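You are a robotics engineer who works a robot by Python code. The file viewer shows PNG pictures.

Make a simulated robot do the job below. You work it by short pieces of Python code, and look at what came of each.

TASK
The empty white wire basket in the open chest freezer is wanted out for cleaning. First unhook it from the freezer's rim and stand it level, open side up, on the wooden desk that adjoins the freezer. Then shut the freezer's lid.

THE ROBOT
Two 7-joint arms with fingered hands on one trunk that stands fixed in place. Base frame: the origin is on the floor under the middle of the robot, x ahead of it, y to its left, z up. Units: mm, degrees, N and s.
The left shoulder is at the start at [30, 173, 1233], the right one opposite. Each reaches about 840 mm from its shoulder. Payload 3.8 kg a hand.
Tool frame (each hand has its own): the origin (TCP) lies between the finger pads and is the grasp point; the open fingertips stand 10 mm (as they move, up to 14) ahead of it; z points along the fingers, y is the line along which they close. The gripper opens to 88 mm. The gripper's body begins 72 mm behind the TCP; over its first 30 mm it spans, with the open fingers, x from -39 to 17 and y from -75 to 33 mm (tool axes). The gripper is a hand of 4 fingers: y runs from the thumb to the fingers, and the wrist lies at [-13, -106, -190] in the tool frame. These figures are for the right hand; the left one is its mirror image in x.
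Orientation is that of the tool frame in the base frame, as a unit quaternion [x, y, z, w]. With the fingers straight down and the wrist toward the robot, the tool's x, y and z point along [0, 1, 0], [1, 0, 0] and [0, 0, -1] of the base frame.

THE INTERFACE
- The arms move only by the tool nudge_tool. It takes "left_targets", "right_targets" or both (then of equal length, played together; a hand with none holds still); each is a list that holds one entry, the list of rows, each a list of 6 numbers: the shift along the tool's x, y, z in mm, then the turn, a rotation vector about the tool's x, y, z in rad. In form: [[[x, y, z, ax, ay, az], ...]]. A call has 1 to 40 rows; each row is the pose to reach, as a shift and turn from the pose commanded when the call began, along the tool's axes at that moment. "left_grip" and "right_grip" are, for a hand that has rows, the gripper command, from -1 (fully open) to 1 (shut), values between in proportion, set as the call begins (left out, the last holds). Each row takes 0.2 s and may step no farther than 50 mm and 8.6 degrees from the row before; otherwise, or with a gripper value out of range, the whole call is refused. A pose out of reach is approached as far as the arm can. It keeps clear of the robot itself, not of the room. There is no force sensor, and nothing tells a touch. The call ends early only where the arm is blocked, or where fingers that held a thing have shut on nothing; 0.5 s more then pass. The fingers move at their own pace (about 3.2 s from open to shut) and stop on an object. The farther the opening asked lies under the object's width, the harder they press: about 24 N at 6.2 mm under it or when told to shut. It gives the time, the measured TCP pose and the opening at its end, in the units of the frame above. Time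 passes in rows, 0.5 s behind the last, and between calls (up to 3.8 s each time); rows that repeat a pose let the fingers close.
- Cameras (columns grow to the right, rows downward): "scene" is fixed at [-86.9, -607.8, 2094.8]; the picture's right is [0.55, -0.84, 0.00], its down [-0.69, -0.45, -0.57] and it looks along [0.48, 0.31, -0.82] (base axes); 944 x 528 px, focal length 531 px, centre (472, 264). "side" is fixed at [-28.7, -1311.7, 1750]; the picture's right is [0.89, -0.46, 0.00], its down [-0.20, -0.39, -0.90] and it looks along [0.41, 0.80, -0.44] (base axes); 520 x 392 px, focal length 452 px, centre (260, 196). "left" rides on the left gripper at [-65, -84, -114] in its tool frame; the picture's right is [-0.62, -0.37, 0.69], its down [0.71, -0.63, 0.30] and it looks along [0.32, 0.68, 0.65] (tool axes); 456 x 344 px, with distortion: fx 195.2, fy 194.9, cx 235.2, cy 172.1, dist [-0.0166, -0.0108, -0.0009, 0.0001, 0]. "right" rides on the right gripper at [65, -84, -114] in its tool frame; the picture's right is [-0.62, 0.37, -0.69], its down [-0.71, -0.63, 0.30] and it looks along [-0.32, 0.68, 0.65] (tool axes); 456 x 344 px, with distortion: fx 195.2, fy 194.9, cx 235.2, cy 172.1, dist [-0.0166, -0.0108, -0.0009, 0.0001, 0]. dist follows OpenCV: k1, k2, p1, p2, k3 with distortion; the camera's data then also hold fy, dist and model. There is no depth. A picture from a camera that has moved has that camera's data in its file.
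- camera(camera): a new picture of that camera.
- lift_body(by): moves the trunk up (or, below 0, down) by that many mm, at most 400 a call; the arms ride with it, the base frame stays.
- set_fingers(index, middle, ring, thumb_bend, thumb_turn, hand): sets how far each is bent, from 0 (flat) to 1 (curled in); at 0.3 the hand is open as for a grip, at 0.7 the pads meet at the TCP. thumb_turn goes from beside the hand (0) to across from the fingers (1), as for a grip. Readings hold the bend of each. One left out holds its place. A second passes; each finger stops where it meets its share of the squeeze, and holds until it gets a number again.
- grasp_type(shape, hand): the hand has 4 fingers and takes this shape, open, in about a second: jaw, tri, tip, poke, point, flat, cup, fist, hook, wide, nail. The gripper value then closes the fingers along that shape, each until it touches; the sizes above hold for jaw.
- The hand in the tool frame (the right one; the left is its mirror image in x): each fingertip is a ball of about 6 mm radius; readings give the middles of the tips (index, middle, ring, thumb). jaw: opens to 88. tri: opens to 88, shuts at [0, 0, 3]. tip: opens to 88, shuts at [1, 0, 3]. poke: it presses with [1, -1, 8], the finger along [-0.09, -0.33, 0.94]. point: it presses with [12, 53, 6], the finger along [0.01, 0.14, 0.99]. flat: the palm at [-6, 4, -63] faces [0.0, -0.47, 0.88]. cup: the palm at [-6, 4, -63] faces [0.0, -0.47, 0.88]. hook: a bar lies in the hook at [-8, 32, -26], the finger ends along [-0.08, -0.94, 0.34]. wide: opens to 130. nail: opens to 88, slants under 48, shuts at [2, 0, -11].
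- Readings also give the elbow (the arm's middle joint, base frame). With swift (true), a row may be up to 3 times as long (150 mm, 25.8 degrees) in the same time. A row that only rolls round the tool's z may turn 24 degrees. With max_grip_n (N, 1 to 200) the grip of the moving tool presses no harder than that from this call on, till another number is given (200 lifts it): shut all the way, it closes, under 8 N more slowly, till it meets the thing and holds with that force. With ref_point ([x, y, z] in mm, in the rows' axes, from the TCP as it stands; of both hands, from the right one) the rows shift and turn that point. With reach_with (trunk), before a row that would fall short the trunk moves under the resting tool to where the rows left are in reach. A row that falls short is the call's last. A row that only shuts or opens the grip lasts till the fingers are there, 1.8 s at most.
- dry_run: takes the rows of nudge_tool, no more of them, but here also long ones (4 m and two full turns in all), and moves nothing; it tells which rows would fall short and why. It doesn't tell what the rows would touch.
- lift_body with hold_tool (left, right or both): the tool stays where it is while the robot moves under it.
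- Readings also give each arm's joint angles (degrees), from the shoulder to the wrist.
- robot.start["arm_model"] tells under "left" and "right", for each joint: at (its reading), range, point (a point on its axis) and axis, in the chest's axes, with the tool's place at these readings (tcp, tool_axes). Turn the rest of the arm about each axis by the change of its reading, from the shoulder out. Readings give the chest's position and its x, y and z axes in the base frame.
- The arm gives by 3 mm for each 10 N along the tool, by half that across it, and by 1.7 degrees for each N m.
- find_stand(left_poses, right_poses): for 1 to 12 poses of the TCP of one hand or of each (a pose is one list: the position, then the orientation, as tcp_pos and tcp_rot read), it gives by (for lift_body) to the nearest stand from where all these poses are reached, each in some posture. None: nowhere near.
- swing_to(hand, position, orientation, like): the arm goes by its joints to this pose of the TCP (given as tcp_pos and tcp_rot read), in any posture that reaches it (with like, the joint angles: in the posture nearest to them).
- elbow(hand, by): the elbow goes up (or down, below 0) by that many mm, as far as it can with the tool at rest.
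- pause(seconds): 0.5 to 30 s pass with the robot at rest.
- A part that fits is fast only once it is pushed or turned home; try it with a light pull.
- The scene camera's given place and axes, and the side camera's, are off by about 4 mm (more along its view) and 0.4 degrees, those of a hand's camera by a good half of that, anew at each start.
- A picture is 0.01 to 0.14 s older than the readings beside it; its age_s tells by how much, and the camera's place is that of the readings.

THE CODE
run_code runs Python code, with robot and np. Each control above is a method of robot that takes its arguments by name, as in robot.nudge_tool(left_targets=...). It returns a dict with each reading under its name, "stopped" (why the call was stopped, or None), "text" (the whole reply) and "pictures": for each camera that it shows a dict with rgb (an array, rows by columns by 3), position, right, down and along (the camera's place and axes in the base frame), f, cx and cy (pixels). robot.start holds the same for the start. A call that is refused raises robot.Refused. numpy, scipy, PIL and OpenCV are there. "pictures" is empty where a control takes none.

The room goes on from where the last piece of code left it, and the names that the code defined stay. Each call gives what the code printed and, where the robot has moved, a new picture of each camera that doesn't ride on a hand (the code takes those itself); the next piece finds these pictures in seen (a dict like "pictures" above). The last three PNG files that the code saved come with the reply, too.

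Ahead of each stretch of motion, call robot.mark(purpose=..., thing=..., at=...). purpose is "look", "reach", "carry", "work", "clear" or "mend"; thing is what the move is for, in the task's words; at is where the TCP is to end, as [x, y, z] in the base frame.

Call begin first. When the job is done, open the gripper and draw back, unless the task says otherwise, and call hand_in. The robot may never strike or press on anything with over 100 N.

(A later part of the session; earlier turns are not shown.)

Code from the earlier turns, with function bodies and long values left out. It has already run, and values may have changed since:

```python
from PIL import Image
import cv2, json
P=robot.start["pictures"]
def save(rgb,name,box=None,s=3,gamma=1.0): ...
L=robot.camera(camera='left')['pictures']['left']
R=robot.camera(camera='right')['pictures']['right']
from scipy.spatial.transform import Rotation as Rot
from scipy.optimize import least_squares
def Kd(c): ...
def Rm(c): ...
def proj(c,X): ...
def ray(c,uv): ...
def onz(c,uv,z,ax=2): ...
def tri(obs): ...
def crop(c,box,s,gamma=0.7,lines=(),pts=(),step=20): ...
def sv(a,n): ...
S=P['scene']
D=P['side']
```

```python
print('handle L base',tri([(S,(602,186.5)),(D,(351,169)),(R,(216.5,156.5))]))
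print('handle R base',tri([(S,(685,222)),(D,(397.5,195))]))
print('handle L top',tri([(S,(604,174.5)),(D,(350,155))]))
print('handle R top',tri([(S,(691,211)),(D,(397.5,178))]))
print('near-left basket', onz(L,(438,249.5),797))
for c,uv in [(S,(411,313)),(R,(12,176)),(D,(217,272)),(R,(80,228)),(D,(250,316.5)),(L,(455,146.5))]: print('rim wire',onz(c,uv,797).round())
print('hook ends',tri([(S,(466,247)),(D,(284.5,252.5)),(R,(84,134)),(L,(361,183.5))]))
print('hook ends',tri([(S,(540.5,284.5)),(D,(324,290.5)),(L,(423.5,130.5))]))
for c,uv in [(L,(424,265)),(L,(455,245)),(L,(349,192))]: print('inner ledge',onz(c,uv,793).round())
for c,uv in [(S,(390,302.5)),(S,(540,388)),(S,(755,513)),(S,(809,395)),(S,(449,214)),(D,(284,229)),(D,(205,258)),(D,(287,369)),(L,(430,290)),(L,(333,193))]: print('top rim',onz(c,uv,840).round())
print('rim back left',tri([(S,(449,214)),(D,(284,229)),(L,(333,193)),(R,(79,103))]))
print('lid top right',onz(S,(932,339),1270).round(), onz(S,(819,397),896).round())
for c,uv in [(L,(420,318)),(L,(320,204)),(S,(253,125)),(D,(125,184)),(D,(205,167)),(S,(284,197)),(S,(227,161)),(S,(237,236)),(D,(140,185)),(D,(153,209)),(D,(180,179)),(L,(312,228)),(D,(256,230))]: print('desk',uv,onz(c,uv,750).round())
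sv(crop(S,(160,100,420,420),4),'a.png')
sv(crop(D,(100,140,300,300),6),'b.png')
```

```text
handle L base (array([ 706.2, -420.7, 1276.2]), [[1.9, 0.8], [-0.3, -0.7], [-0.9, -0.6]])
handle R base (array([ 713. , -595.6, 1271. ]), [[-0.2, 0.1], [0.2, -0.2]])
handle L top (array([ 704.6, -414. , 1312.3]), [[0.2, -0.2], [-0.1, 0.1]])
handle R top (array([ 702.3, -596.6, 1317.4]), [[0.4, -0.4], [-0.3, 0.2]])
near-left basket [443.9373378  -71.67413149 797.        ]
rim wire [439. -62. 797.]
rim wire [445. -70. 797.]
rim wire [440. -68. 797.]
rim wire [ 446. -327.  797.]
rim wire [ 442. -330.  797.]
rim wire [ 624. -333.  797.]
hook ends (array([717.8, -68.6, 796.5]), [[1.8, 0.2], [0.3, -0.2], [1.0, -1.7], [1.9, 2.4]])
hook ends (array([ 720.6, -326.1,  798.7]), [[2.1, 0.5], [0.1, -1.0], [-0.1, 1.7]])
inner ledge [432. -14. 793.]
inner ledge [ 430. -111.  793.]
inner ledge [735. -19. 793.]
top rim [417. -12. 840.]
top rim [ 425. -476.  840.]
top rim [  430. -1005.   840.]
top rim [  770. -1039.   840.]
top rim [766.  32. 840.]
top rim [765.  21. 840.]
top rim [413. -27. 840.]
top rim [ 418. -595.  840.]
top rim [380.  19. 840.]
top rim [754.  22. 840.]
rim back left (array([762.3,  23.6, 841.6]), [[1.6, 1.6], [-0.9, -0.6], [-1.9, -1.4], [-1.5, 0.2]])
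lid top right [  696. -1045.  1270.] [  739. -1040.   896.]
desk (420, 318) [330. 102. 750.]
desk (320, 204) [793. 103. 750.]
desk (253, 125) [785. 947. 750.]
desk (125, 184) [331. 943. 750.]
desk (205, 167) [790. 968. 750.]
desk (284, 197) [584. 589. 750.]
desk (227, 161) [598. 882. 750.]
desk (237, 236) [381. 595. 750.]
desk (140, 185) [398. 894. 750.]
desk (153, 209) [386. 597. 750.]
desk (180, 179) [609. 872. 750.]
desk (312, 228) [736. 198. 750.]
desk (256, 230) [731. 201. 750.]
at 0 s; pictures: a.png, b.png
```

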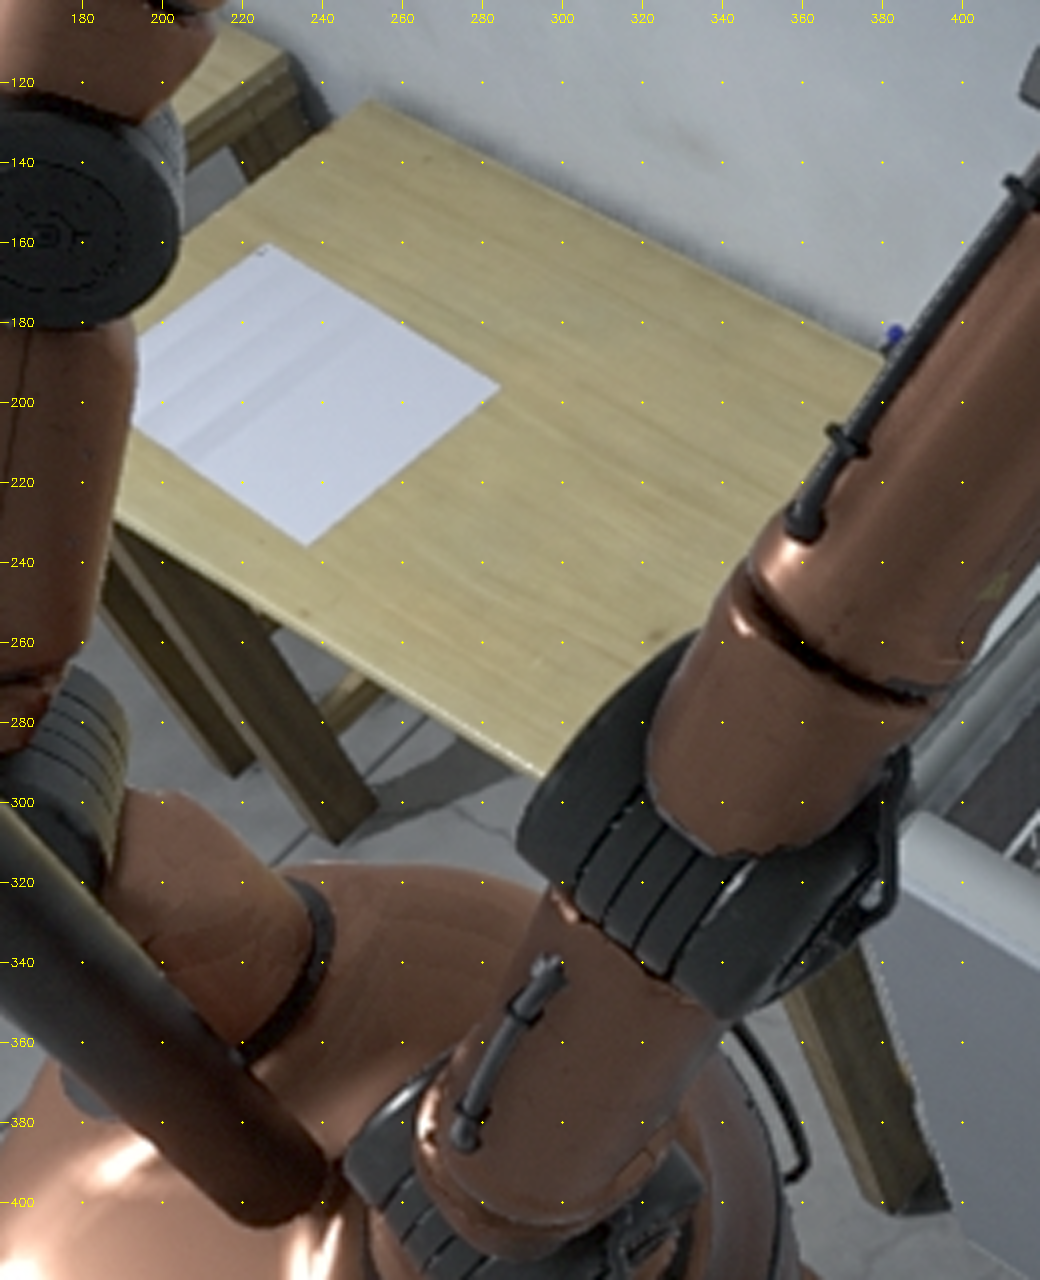

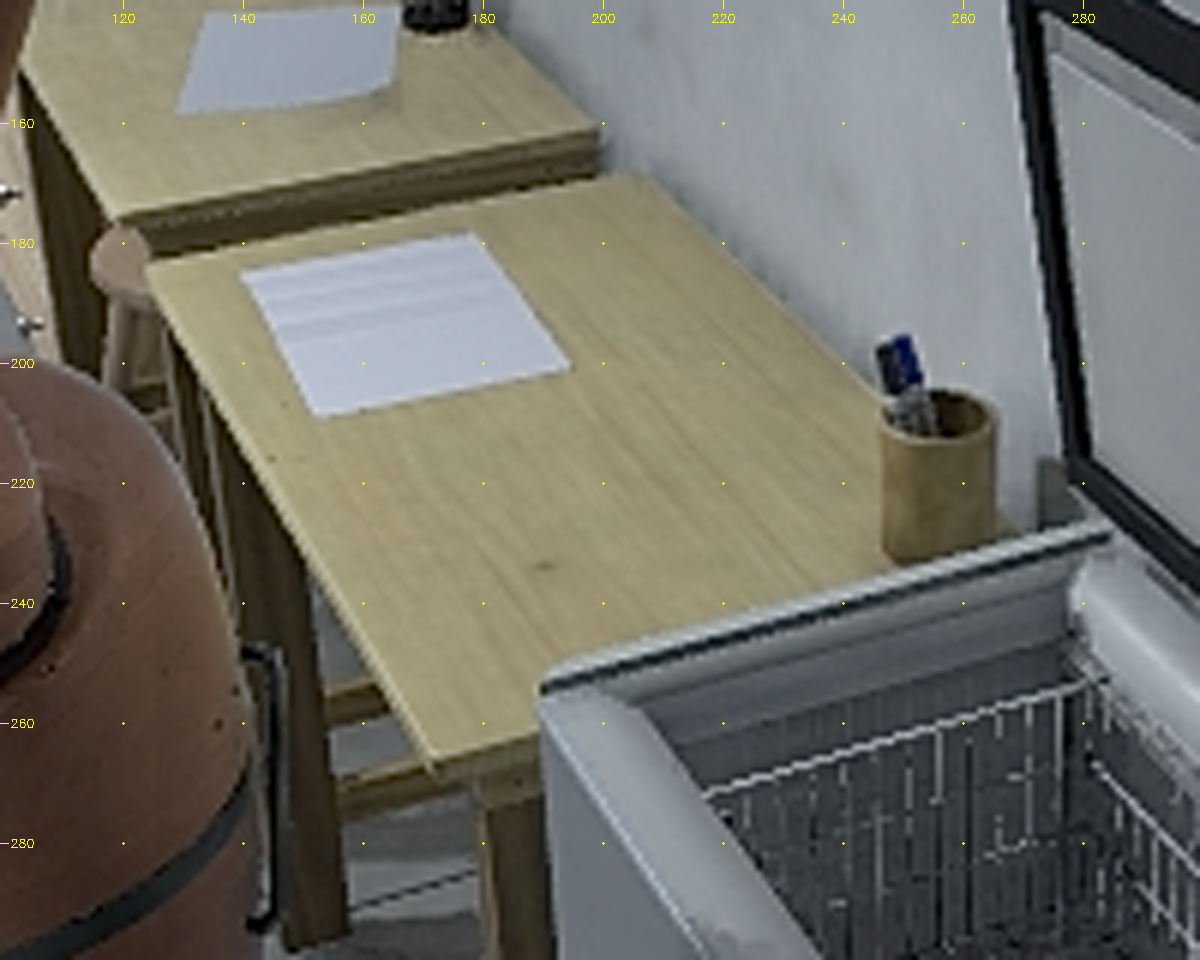

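```python
AM=robot.start['arm_model']
def fk(side,q):
    m=AM[side];Rr=np.eye(3);t=np.zeros(3);pts=[]
    for i in range(7):
        p=np.array(m['point'][i]);a=np.array(m['axis'][i]);a=a/np.linalg.norm(a)
        pts.append(Rr@p+t)
        Ri=Rot.from_rotvec(a*np.radians(q[i]-m['at'][i])).as_matrix()
        t=t+Rr@(p-Ri@p);Rr=Rr@Ri
    return Rr@np.array(m['tcp'])+t, Rr@np.array(m['tool_axes']).T, np.array(pts)
def ik(side,pos,Rt,q0,chest,w=0.02):
    rg=np.array(AM[side]['range'])
    def f(q):
        p,Rr,_=fk(side,q)
        return np.r_[p+chest-pos, 300*Rot.from_matrix(Rr@Rt.T).as_rotvec(), w*(q-q0)]
    s=least_squares(f,np.clip(q0,rg[:,0]+1,rg[:,1]-1),bounds=(rg[:,0],rg[:,1]))
    return s.x,np.linalg.norm(s.fun[:6])
RL=np.array([[1,0,0],[0,-1,0],[0,0,-1.]]).T
RR=np.array([[-1,0,0],[0,1,0],[0,0,-1.]]).T
qt=lambda M:Rot.from_matrix(M).as_quat().tolist()
lp=[[570,-69,785],[560,-69,1040],[510,200,1040],[510,430,905]]
rp=[[p[0],p[1]-259,p[2]] for p in lp]
r=robot.find_stand(left_poses=[p+qt(RL) for p in lp],right_poses=[p+qt(RR) for p in rp]);print(r['text'])
from scipy.spatial.transform import Slerp
def simpath(side,way,chest,q,n=8):
    p0,R0,_=fk(side,q);p0=p0+chest
    for p1,R1 in way:
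        sl=Slerp([0,1],Rot.from_matrix([R0,R1]));em=0
        for s in np.linspace(0,1,n+1)[1:]:
            q,e=ik(side,p0+(np.array(p1)-p0)*s,sl(s).as_matrix(),q,chest);em=max(em,e)
        print(side,p1,q.round(),round(em,1),'elbow',(fk(side,q)[2][3]+chest).round())
        p0=np.array(p1,float);R0=R1
    return q
for dz in (-120,-200):
    ch=np.array([0.8,-0.4,1233.6+dz]);print(dz)
    simpath('left',[([570,-69,900],RL)]+[(p,RL) for p in lp],ch,np.array(AM['left']['at']))
    simpath('right',[([570,-328,900],RR)]+[(p,RR) for p in rp],ch,np.array(AM['right']['at']))
```

```text
by: None
-120
left [570, -69, 900] [  3.  72.  31.  62. -17.  49. -71.] 0.0 elbow [ 346.  195. 1184.]
left [570, -69, 785] [  5.  86.  30.  54. -19.  44. -78.] 0.0 elbow [ 355.  181. 1105.]
left [560, -69, 1040] [ -1.  59.  34.  61. -15.  60. -64.] 0.0 elbow [ 321.  197. 1257.]
left [510, 200, 1040] [ 34.  40.  40.  79.  -8.  68. -89.] 0.0 elbow [ 233.  354. 1291.]
left [510, 430, 905] [  45.   65.   33.   36.  -15.   91. -116.] 0.0 elbow [ 261.  399. 1146.]
right [570, -328, 900] [  28.   66.   12.   37.    5.   84. -113.] 0.0 elbow [ 307. -338. 1157.]
right [570, -328, 785] [  29.   88.   12.   13.    3.   87. -118.] 1.6 elbow [ 317. -309. 1042.]
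right [560, -328, 1040] [  25.   55.   13.   35.    5.   96. -106.] 0.0 elbow [ 291. -332. 1225.]
right [510, -59, 1040] [  6.  38.  17.  85.   8.  56. -87.] 0.0 elbow [ 257. -264. 1327.]
right [510, 171, 905] [-16.  68.  13.  71.   6.  36. -74.] 0.0 elbow [ 327. -115. 1233.]
-200
left [570, -69, 900] [ -1.  64.  30.  60. -12.  55. -69.] 0.0 elbow [ 333.  191. 1150.]
left [570, -69, 785] [  2.  75.  28.  60. -14.  46. -75.] 0.0 elbow [ 350.  189. 1087.]
left [560, -69, 1040] [ -7.  56.  31.  50. -11.  72. -63.] 0.0 elbow [ 309.  176. 1200.]
left [510, 200, 1040] [ 28.  35.  36.  71.  -3.  79. -87.] 0.0 elbow [ 224.  332. 1240.]
left [510, 430, 905] [  41.   59.   29.   33.   -9.   99. -114.] 0.0 elbow [ 261.  389. 1105.]
right [570, -328, 900] [  26.   60.   14.   35.    4.   91. -109.] 0.0 elbow [ 301. -335. 1113.]
right [570, -328, 785] [  29.   71.   14.   34.    3.   82. -115.] 0.0 elbow [ 310. -338. 1052.]
right [560, -328, 1040] [  20.   58.   16.   13.    3.  112. -100.] 7.2 elbow [ 308. -307. 1135.]
right [510, -59, 1040] [  4.  34.  20.  77.   6.  67. -80.] 0.0 elbow [ 241. -261. 1265.]
right [510, 171, 905] [-18.  60.  16.  69.   2.  44. -66.] 0.0 elbow [ 311. -125. 1190.]
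at 0 s; pictures: scene, side
```

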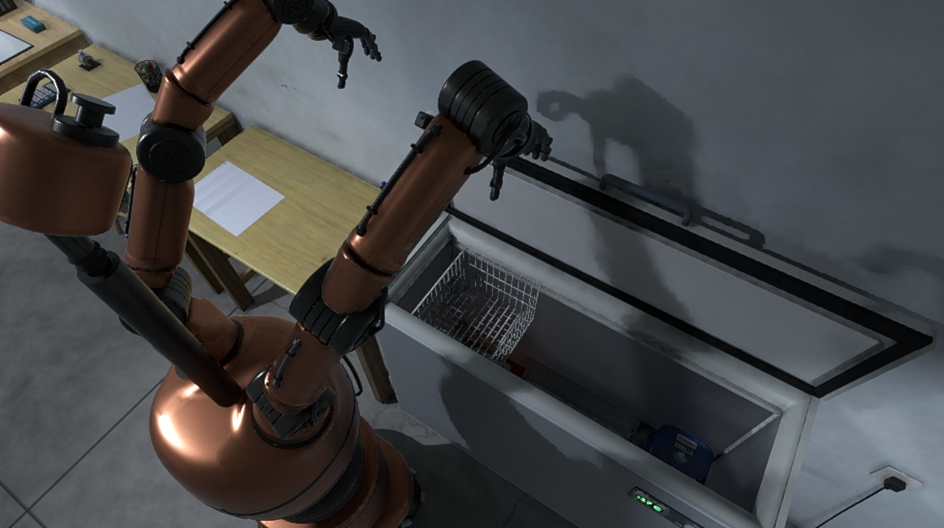

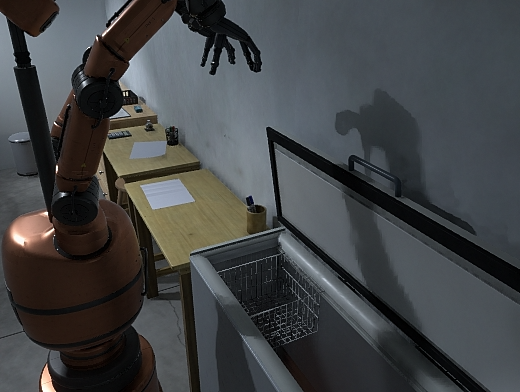

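```python
def pitch(M,deg): return Rot.from_rotvec([0,-np.radians(deg),0]).as_matrix()@M
print(pitch(RR,15)[:,2])
lp=[[570,-69,780],[560,-69,1030],[510,200,1030],[510,440,900]]
rp=[[p[0],p[1]-259,p[2]] for p in lp]
for a in (8,12,16,22):
    r=robot.find_stand(left_poses=[p+qt(pitch(RL,a)) for p in lp],right_poses=[p+qt(pitch(RR,a)) for p in rp]);print(a,r['text'])
for a,dz in ((10,-150),(15,-150)):
    ch=np.array([0.8,-0.4,1233.6+dz]);print(a,dz)
    simpath('left',[(p,pitch(RL,a)) for p in [[570,-69,900]]+lp],ch,np.array(AM['left']['at']))
    simpath('right',[(p,pitch(RR,a)) for p in [[570,-328,900]]+rp],ch,np.array(AM['right']['at']))
# lid liner
print('liner top-left',tri([(L,(308,159.5)),(R,(93.5,44)),(D,(276,148))]))
print('gasket inner top-left',tri([(L,(299,164)),(R,(89,38)),(D,(273.5,142))]))
print('lid outer top-left',tri([(L,(274,163)),(R,(90,11))]))
# fingertips check of fixed cameras
st=robot.start
def tips(st,side):
    return np.array(st[side+'_tcp_pos'])+Rot.from_quat(st[side+'_tcp_rot']).apply(st[side+'_fingertips'])
T=np.vstack([tips(st,'left'),tips(st,'right')])
sv(crop(S,(320,20,570,220),5,pts=T),'a.png');sv(crop(D,(180,10,280,90),10,pts=T),'b.png')
sv(np.hstack([crop(L,(170,130,310,300),6,pts=T[:4]),crop(R,(170,130,310,300),6,pts=T[4:])]),'c.png')
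```

```text
[ 0.25881905  0.         -0.96592583]
8 by: None
12 by: None
16 by: -100.0
22 by: -100.0
10 -150
left [570, -69, 900] [  5.  64.  33.  75. -23.  37. -69.] 0.0 elbow [ 333.  218. 1191.]
left [570, -69, 780] [  7.  77.  31.  70. -26.  29. -74.] 0.0 elbow [ 351.  209. 1114.]
left [560, -69, 1030] [  1.  52.  37.  72. -20.  49. -64.] 0.0 elbow [ 303.  218. 1254.]
left [510, 200, 1030] [ 41.  35.  48.  88.  -9.  59. -92.] 0.0 elbow [ 202.  368. 1278.]
left [510, 440, 900] [  53.   58.   42.   50.  -15.   81. -120.] 0.0 elbow [ 221.  428. 1149.]
right [570, -328, 900] [  31.   54.   13.   56.    9.   70. -121.] 0.0 elbow [ 276. -359. 1187.]
right [570, -328, 780] [  34.   68.   13.   50.    8.   64. -127.] 0.0 elbow [ 294. -361. 1108.]
right [560, -328, 1030] [  28.   44.   14.   53.    9.   82. -114.] 0.0 elbow [ 254. -346. 1244.]
right [510, -59, 1030] [  6.  32.  17.  93.  10.  46. -93.] 0.0 elbow [ 228. -270. 1322.]
right [510, 181, 900] [-21.  61.  10.  80.   7.  25. -76.] 0.0 elbow [ 309. -111. 1239.]
15 -150
left [570, -69, 900] [  6.  62.  34.  80. -29.  30. -66.] 0.0 elbow [ 329.  227. 1198.]
left [570, -69, 780] [  8.  76.  31.  76. -32.  22. -71.] 0.0 elbow [ 350.  217. 1120.]
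left [560, -69, 1030] [  3.  50.  39.  78. -24.  43. -62.] 0.0 elbow [ 297.  229. 1260.]
left [510, 200, 1030] [ 47.  35.  54.  92. -12.  53. -93.] 0.0 elbow [ 189.  380. 1277.]
left [510, 440, 900] [  59.   57.   48.   57.  -18.   75. -121.] 0.0 elbow [ 200.  441. 1152.]
right [570, -328, 900] [  33.   51.   13.   63.   12.   63. -127.] 0.0 elbow [ 265. -365. 1201.]
right [570, -328, 780] [  35.   65.   13.   57.   12.   57. -134.] 0.0 elbow [ 285. -371. 1123.]
right [560, -328, 1030] [  29.   40.   14.   60.   12.   75. -119.] 0.0 elbow [ 238. -351. 1259.]
right [510, -59, 1030] [  6.  29.  17.  98.  12.  40. -97.] 0.0 elbow [ 217. -272. 1330.]
right [510, 181, 900] [-22.  59.   9.  84.  10.  18. -81.] 0.0 elbow [ 302. -109. 1249.]
liner top-left (array([ 701.4,  -18.7, 1209.2]), [[-1.8, 0.7], [-0.1, 3.7], [0.4, -1.5]])
gasket inner top-left (array([ 700. ,   -1.9, 1221.4]), [[-0.1, 0.0], [-0.3, 0.3], [0.2, -0.2]])
lid outer top-left (array([ 723.6,   32.3, 1262.4]), [[-0.1, -0.2], [-0.2, 0.1]])
at 0 s; pictures: scene, side, a.png, b.png, c.png
```

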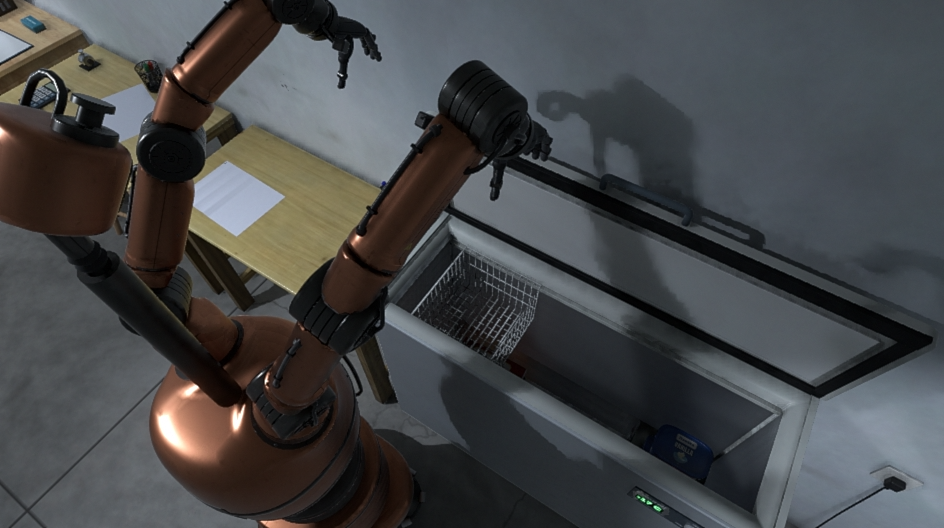

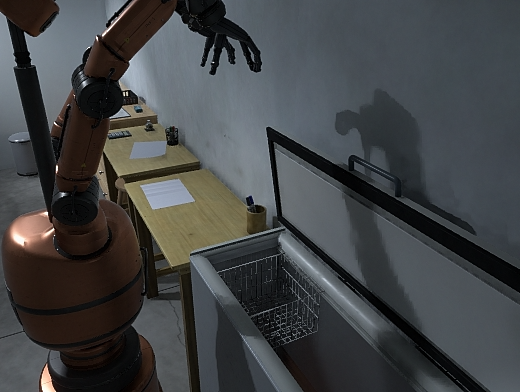

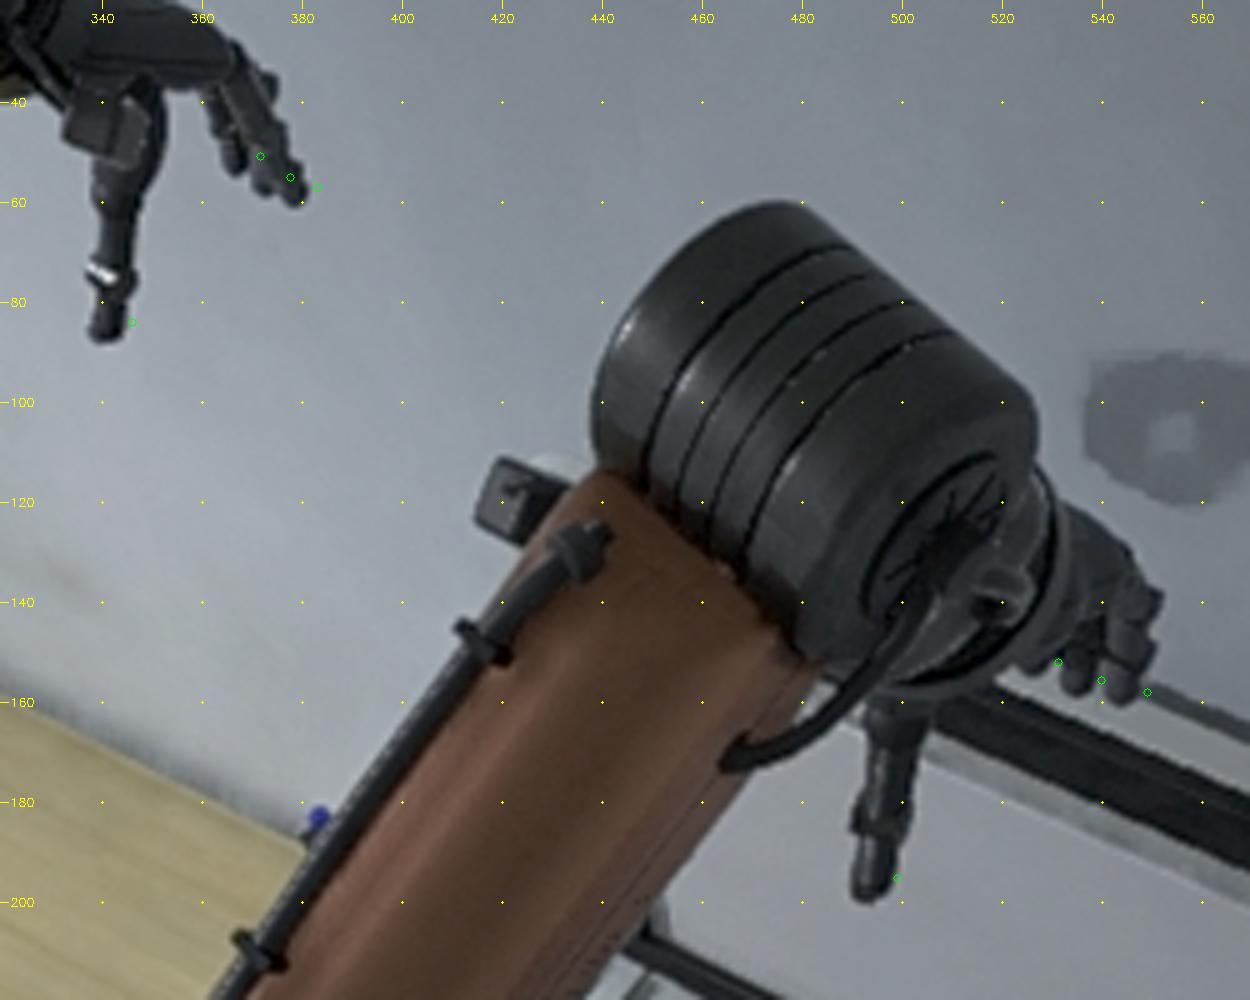

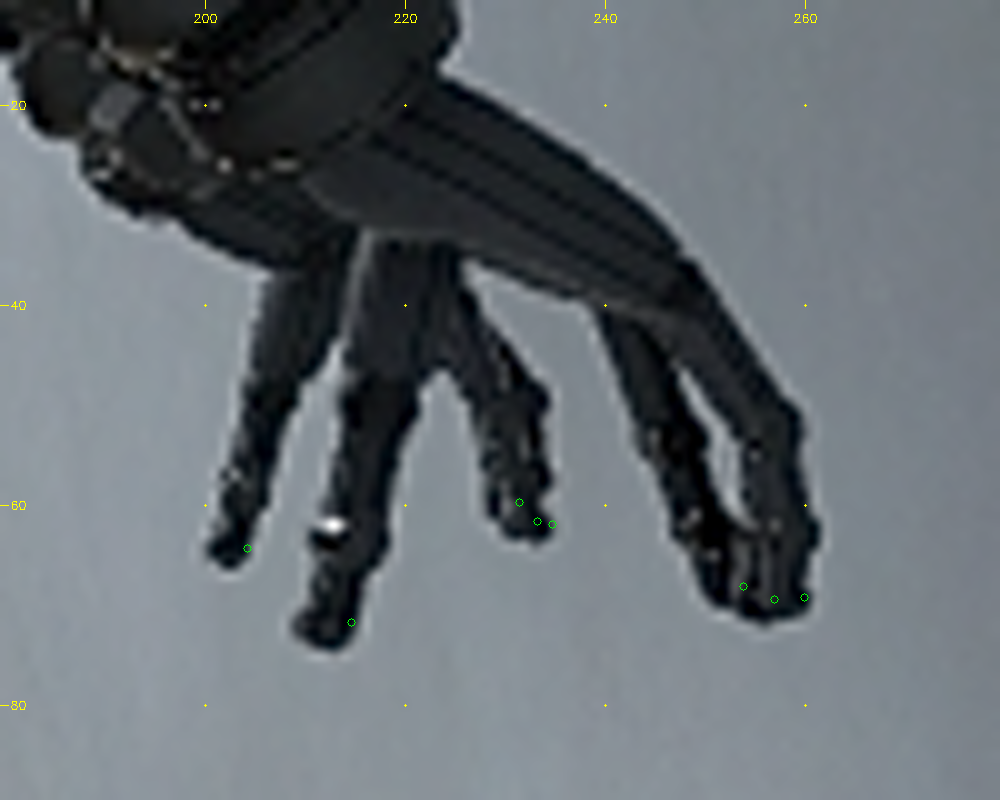

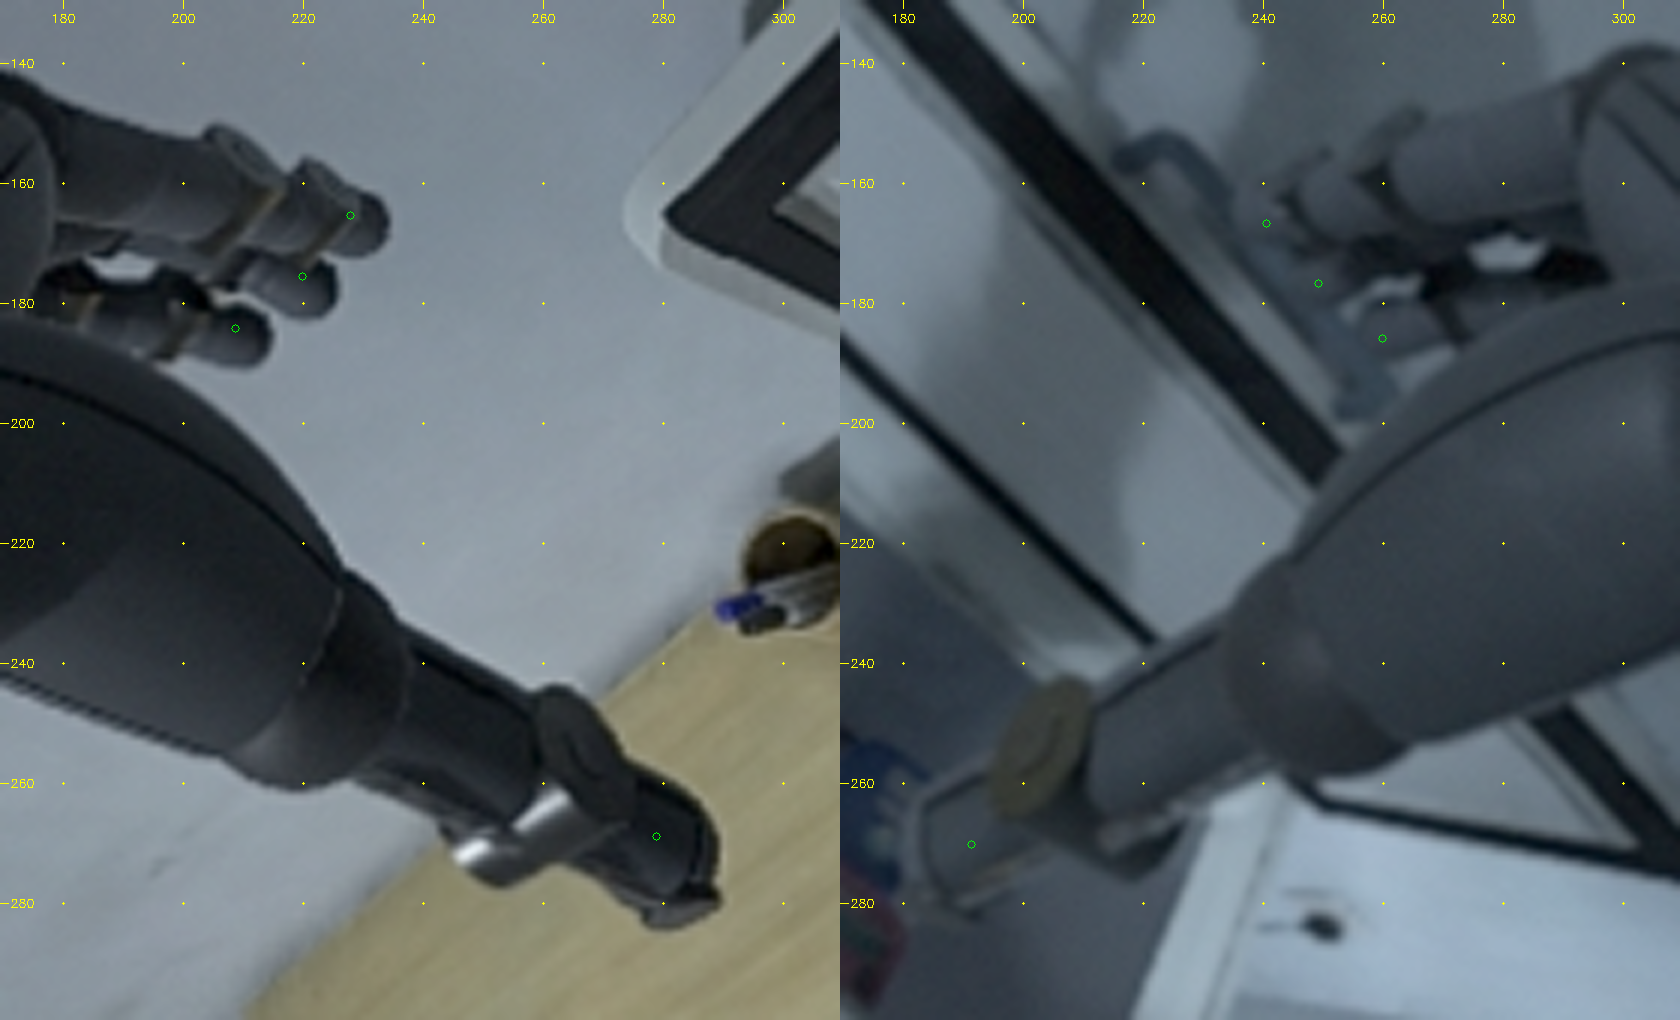

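```python
ST=dict(robot.start);CMD={}
def upd(r):
    for k,v in r.items():
        if k not in('pictures',): ST[k]=v
def meas(s): return np.array(ST[s+'_tcp_pos'],float),Rot.from_quat(ST[s+'_tcp_rot']).as_matrix()
def sync(*ss):
    for s in ss or ('left','right'): CMD[s]=meas(s)
def rows(s,poses):
    p0,R0=CMD[s]
    return [[np.r_[R0.T@(np.array(p)-p0),Rot.from_matrix(R0.T@M).as_rotvec()].tolist() for p,M in poses]]
def show():
    for s in('left','right'):
        p,M=meas(s)
        print(s,p,'err',(p-CMD[s][0]).round(1),np.degrees(Rot.from_matrix(M@CMD[s][1].T).as_rotvec()).round(1),'gap',ST[s+'_finger_gap'],'q',ST[s+'_joint angles'],'elb',ST[s+'_elbow'])
    print('t',ST['clock'],'chest',ST['chest position'],'stopped',ST['stopped'])
def go(left=None,right=None,**kw):
    a={}
    if left: a['left_targets']=rows('left',left)
    if right: a['right_targets']=rows('right',right)
    r=robot.nudge_tool(**a,**kw);upd(r)
    if left: CMD['left']=(np.array(left[-1][0],float),left[-1][1])
    if right: CMD['right']=(np.array(right[-1][0],float),right[-1][1])
    show()
    if r['stopped']: print(r['text'])
    return r
def dry(left=None,right=None):
    a={}
    if left: a['left_targets']=rows('left',left)
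    if right: a['right_targets']=rows('right',right)
    print(robot.dry_run(**a)['text'])
from scipy.interpolate import PchipInterpolator
def ease(n,a=0.25):
    t=(np.arange(n)+.5)/n;v=np.minimum(1,np.minimum(t,1-t)/a);s=np.cumsum(v);return s/s[-1]
def path(way,n,a=0.25):
    Pp=np.array([w[0] for w in way],float);R0=way[0][1]
    V=np.array([Rot.from_matrix(w[1]@R0.T).as_rotvec() for w in way])
    d=np.r_[0,np.cumsum(np.maximum(np.linalg.norm(np.diff(Pp,axis=0),axis=1),330*np.linalg.norm(np.diff(V,axis=0),axis=1)))]
    f=PchipInterpolator(d/d[-1],np.c_[Pp,V])
    return [(x[:3],Rot.from_rotvec(x[3:]).as_matrix()@R0) for x in f(ease(n,a))]
def maxstep(s,ps):
    ps=[CMD[s]]+list(ps)
    return round(max(np.linalg.norm(np.array(a[0])-b[0]) for a,b in zip(ps,ps[1:])),1),round(max(np.degrees(Rot.from_matrix(a[1]@b[1].T).magnitude()) for a,b in zip(ps,ps[1:])),1)
GL=pitch(RL,12);GR=pitch(RR,12)
robot.mark(purpose='reach',thing='white wire basket',at=[568,-69,780])
r=robot.lift_body(by=-140);upd(r);sync();show()
lp=[[555,-69,890],[568,-69,780],[555,-69,1030],[510,200,1030],[510,440,900]]
rp=[[p[0],p[1]-259,p[2]] for p in lp]
aL=path([CMD['left'],(lp[0],GL)],18);aR=path([CMD['right'],(rp[0],GR)],18)
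print(maxstep('left',aL),maxstep('right',aR))
dry(aL+[(p,GL) for p in lp[1:]],aR+[(p,GR) for p in rp[1:]])
```

```text
left [ 515.9   21.8 1362.1] err [0. 0. 0.] [0. 0. 0.] gap 87.6 q [-38.8, 33.9, -4.8, 36.1, -32.1, 87.0, 23.5] elb [195.7, 138.0, 1371.2]
right [ 394.  -370.5 1418.4] err [0. 0. 0.] [0. 0. 0.] gap 87.8 q [13.9, 8.1, 13.6, 35.6, -17.2, 97.0, -16.2] elb [110.6, -291.3, 1385.4]
t 2.3 chest [-0.6, -0.2, 1093.5] stopped None
(np.float64(35.6), np.float64(6.7)) (np.float64(40.9), np.float64(6.7))
every row is in reach
left fingertips at the last pose, as now bent (base frame): [[506.0, 391.0, 896.0], [520.0, 390.0, 898.0], [533.0, 390.0, 904.0], [511.0, 490.0, 898.0]]
right fingertips at the last pose, as now bent (base frame): [[505.0, 230.0, 896.0], [519.0, 231.0, 898.0], [532.0, 231.0, 904.0], [509.0, 131.0, 898.0]]
at 2 s; pictures: scene, side
```

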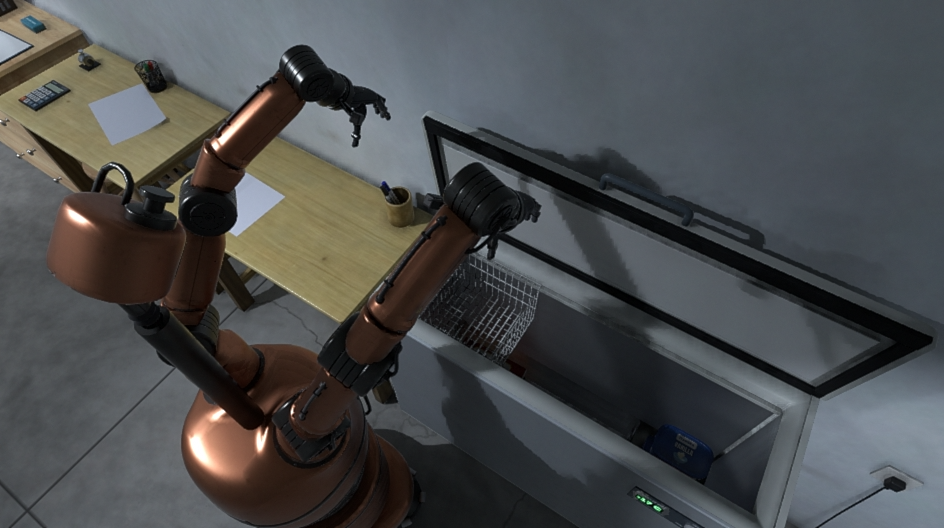

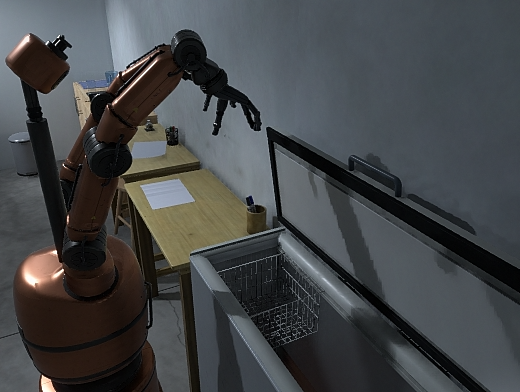

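```python
cam=lambda n:robot.camera(camera=n)['pictures'][n]
L1=cam('left');R1=cam('right');S1=seen['scene'];D1=seen['side']
aL=path([CMD['left'],([560,-69,880],GL)],18);aR=path([CMD['right'],([560,-328,880],GR)],18)
robot.mark(purpose='reach',thing='white wire basket',at=[568,-69,780])
go(aL,aR,left_grip=-0.05,right_grip=-0.05)
L2=cam('left');R2=cam('right')
def bk(x0=444,x1=701,y0=-328,y1=-69,z0=629,z1=797):
    t=[[x0,y0,z1],[x1,y0,z1],[x1,y1,z1],[x0,y1,z1],[x0,y0,z1]];b=[[p[0],p[1],z0] for p in t]
    return [t,b]+[[t[i],b[i]] for i in range(4)]
sv(crop(L2,(0,0,456,344),3,lines=bk()),'a.png');sv(crop(R2,(0,0,456,344),3,lines=bk()),'b.png')
```

```text
left [559.9 -69.7 880.4] err [-0.1 -0.7  0.4] [-0.   0.4  0.1] gap 45.6 q [6.1, 64.8, 32.4, 79.4, -26.1, 30.0, -68.0] elb [332.1, 225.9, 1194.8]
right [ 559.6 -326.7  877.8] err [-0.4  1.3 -2.2] [ 0.2 -0.   0. ] gap 45.6 q [32.8, 53.9, 11.9, 62.8, 11.8, 63.3, -126.8] elb [269.1, -367.0, 1200.0]
t 6.4 chest [-0.1, -0.5, 1093.4] stopped None
at 6 s; pictures: scene, side, a.png, b.png
```

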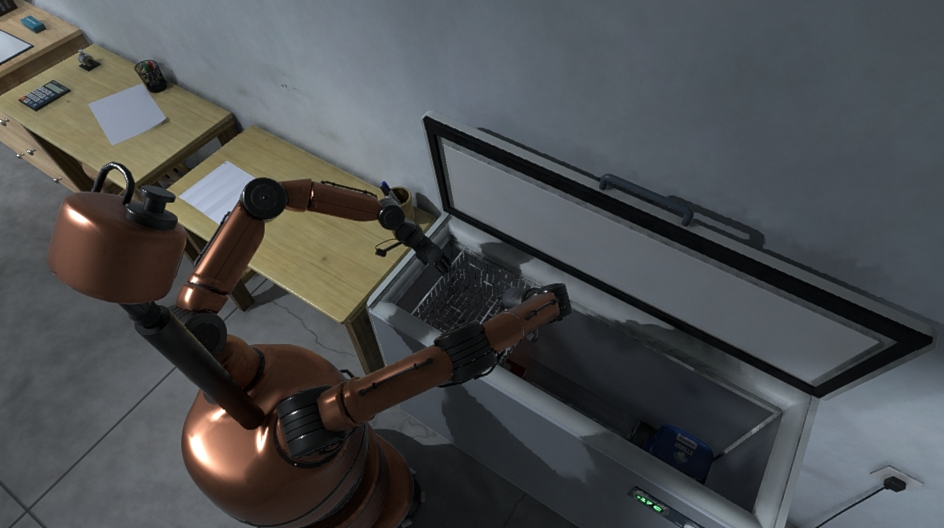

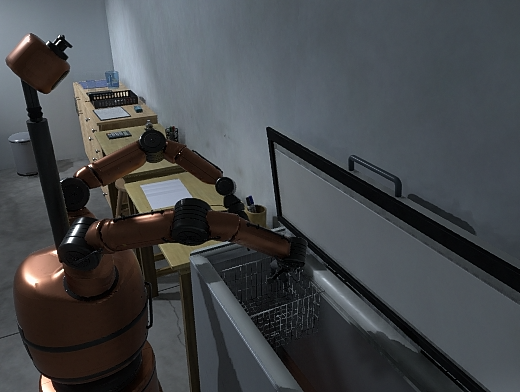

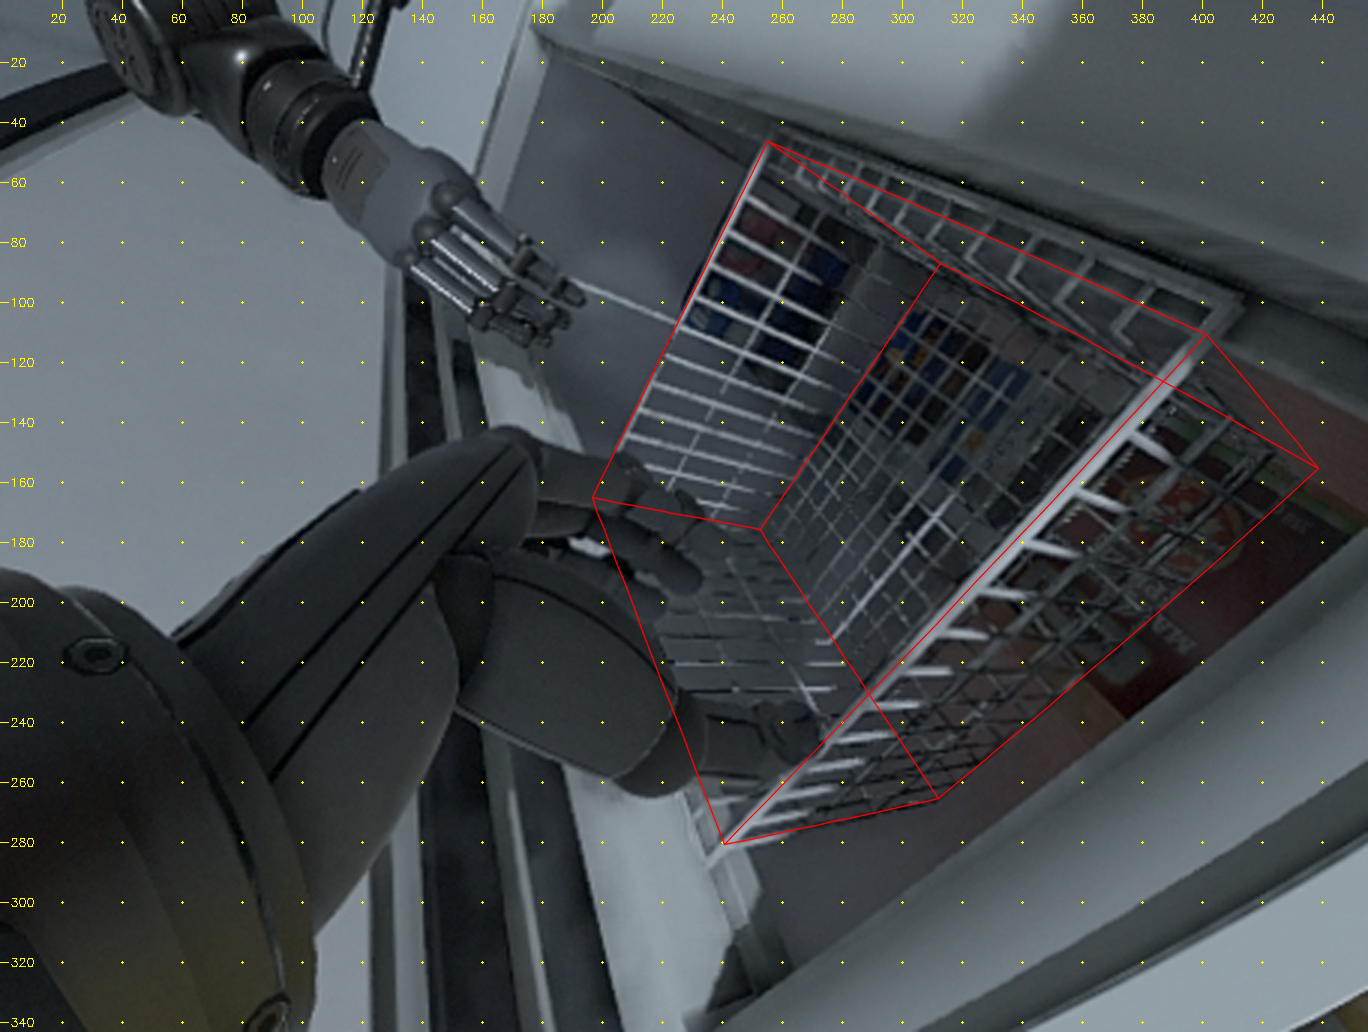

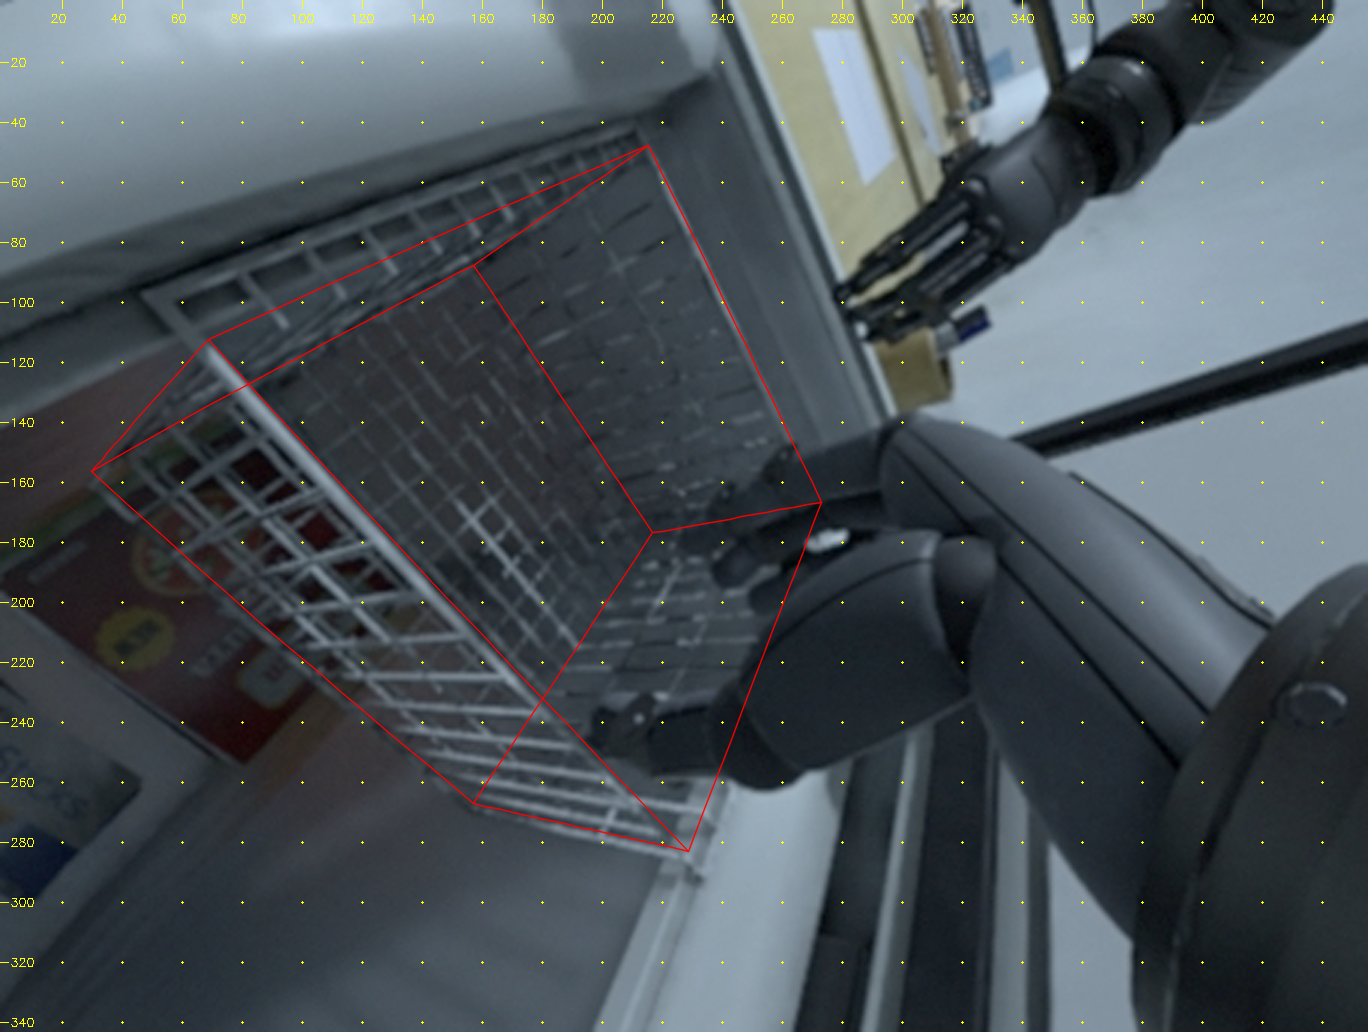

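```python
sv(np.vstack([np.hstack([crop(L2,(230,20,310,90),8,step=10),crop(L2,(360,80,440,150),8,step=10)]),np.hstack([crop(R2,(30,80,110,150),8,step=10),crop(R2,(170,20,250,90),8,step=10)])]),'a.png')
print('near-left hook',tri([(L2,(411,99)),(R2,(211,42))]))
print('near-right hook',tri([(L2,(257,40)),(R2,(48.5,97.5))]))
for z in (794,797):
    print(z,'L far hook',onz(L2,(235,287),z).round(1),'R far hook',onz(R2,(234,290),z).round(1))
    print([onz(L2,uv,z).round(0)[:2].tolist() for uv in [(372,140),(355,161),(339,179),(324,195),(311,209),(299,222),(288,234),(277,246),(268,255)]])
    print([onz(R2,uv,z).round(0)[:2].tolist() for uv in [(110,162),(127,180),(143,197),(157,211),(169,224),(180,236),(191,247)]])
print(ST['left_fingertips'],ST['right_fingertips'])
```

```text
near-left hook (array([433.6, -70.6, 794.9]), [[0.1, -0.1], [0.0, 0.1]])
near-right hook (array([ 432.2, -332.3,  797.5]), [[0.5, -1.5], [2.4, 3.0]])
794 L far hook [722.2 -70.3 794. ] R far hook [ 721.3 -328.2  794. ]
[[472.0, -72.0], [494.0, -71.0], [515.0, -70.0], [536.0, -70.0], [556.0, -70.0], [576.0, -69.0], [597.0, -69.0], [619.0, -68.0], [638.0, -69.0]]
[[490.0, -329.0], [511.0, -329.0], [533.0, -329.0], [554.0, -329.0], [574.0, -329.0], [594.0, -330.0], [615.0, -329.0]]
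797 L far hook [718.1 -68.9 797. ] R far hook [ 717.2 -329.5  797. ]
[[472.0, -71.0], [493.0, -69.0], [514.0, -69.0], [535.0, -68.0], [555.0, -68.0], [575.0, -68.0], [595.0, -67.0], [616.0, -67.0], [635.0, -67.0]]
[[490.0, -331.0], [511.0, -331.0], [532.0, -331.0], [553.0, -330.0], [572.0, -331.0], [592.0, -331.0], [613.0, -331.0]]
[[-4.6, 28.6, 3.2], [9.2, 28.4, 3.5], [23.3, 29.5, 0.6], [-0.1, -29.5, 1.2]] [[5.2, 29.4, 2.7], [-8.8, 28.7, 3.1], [-21.9, 30.1, 0.9], [0.2, -30.0, 2.6]]
at 6 s; pictures: a.png
```

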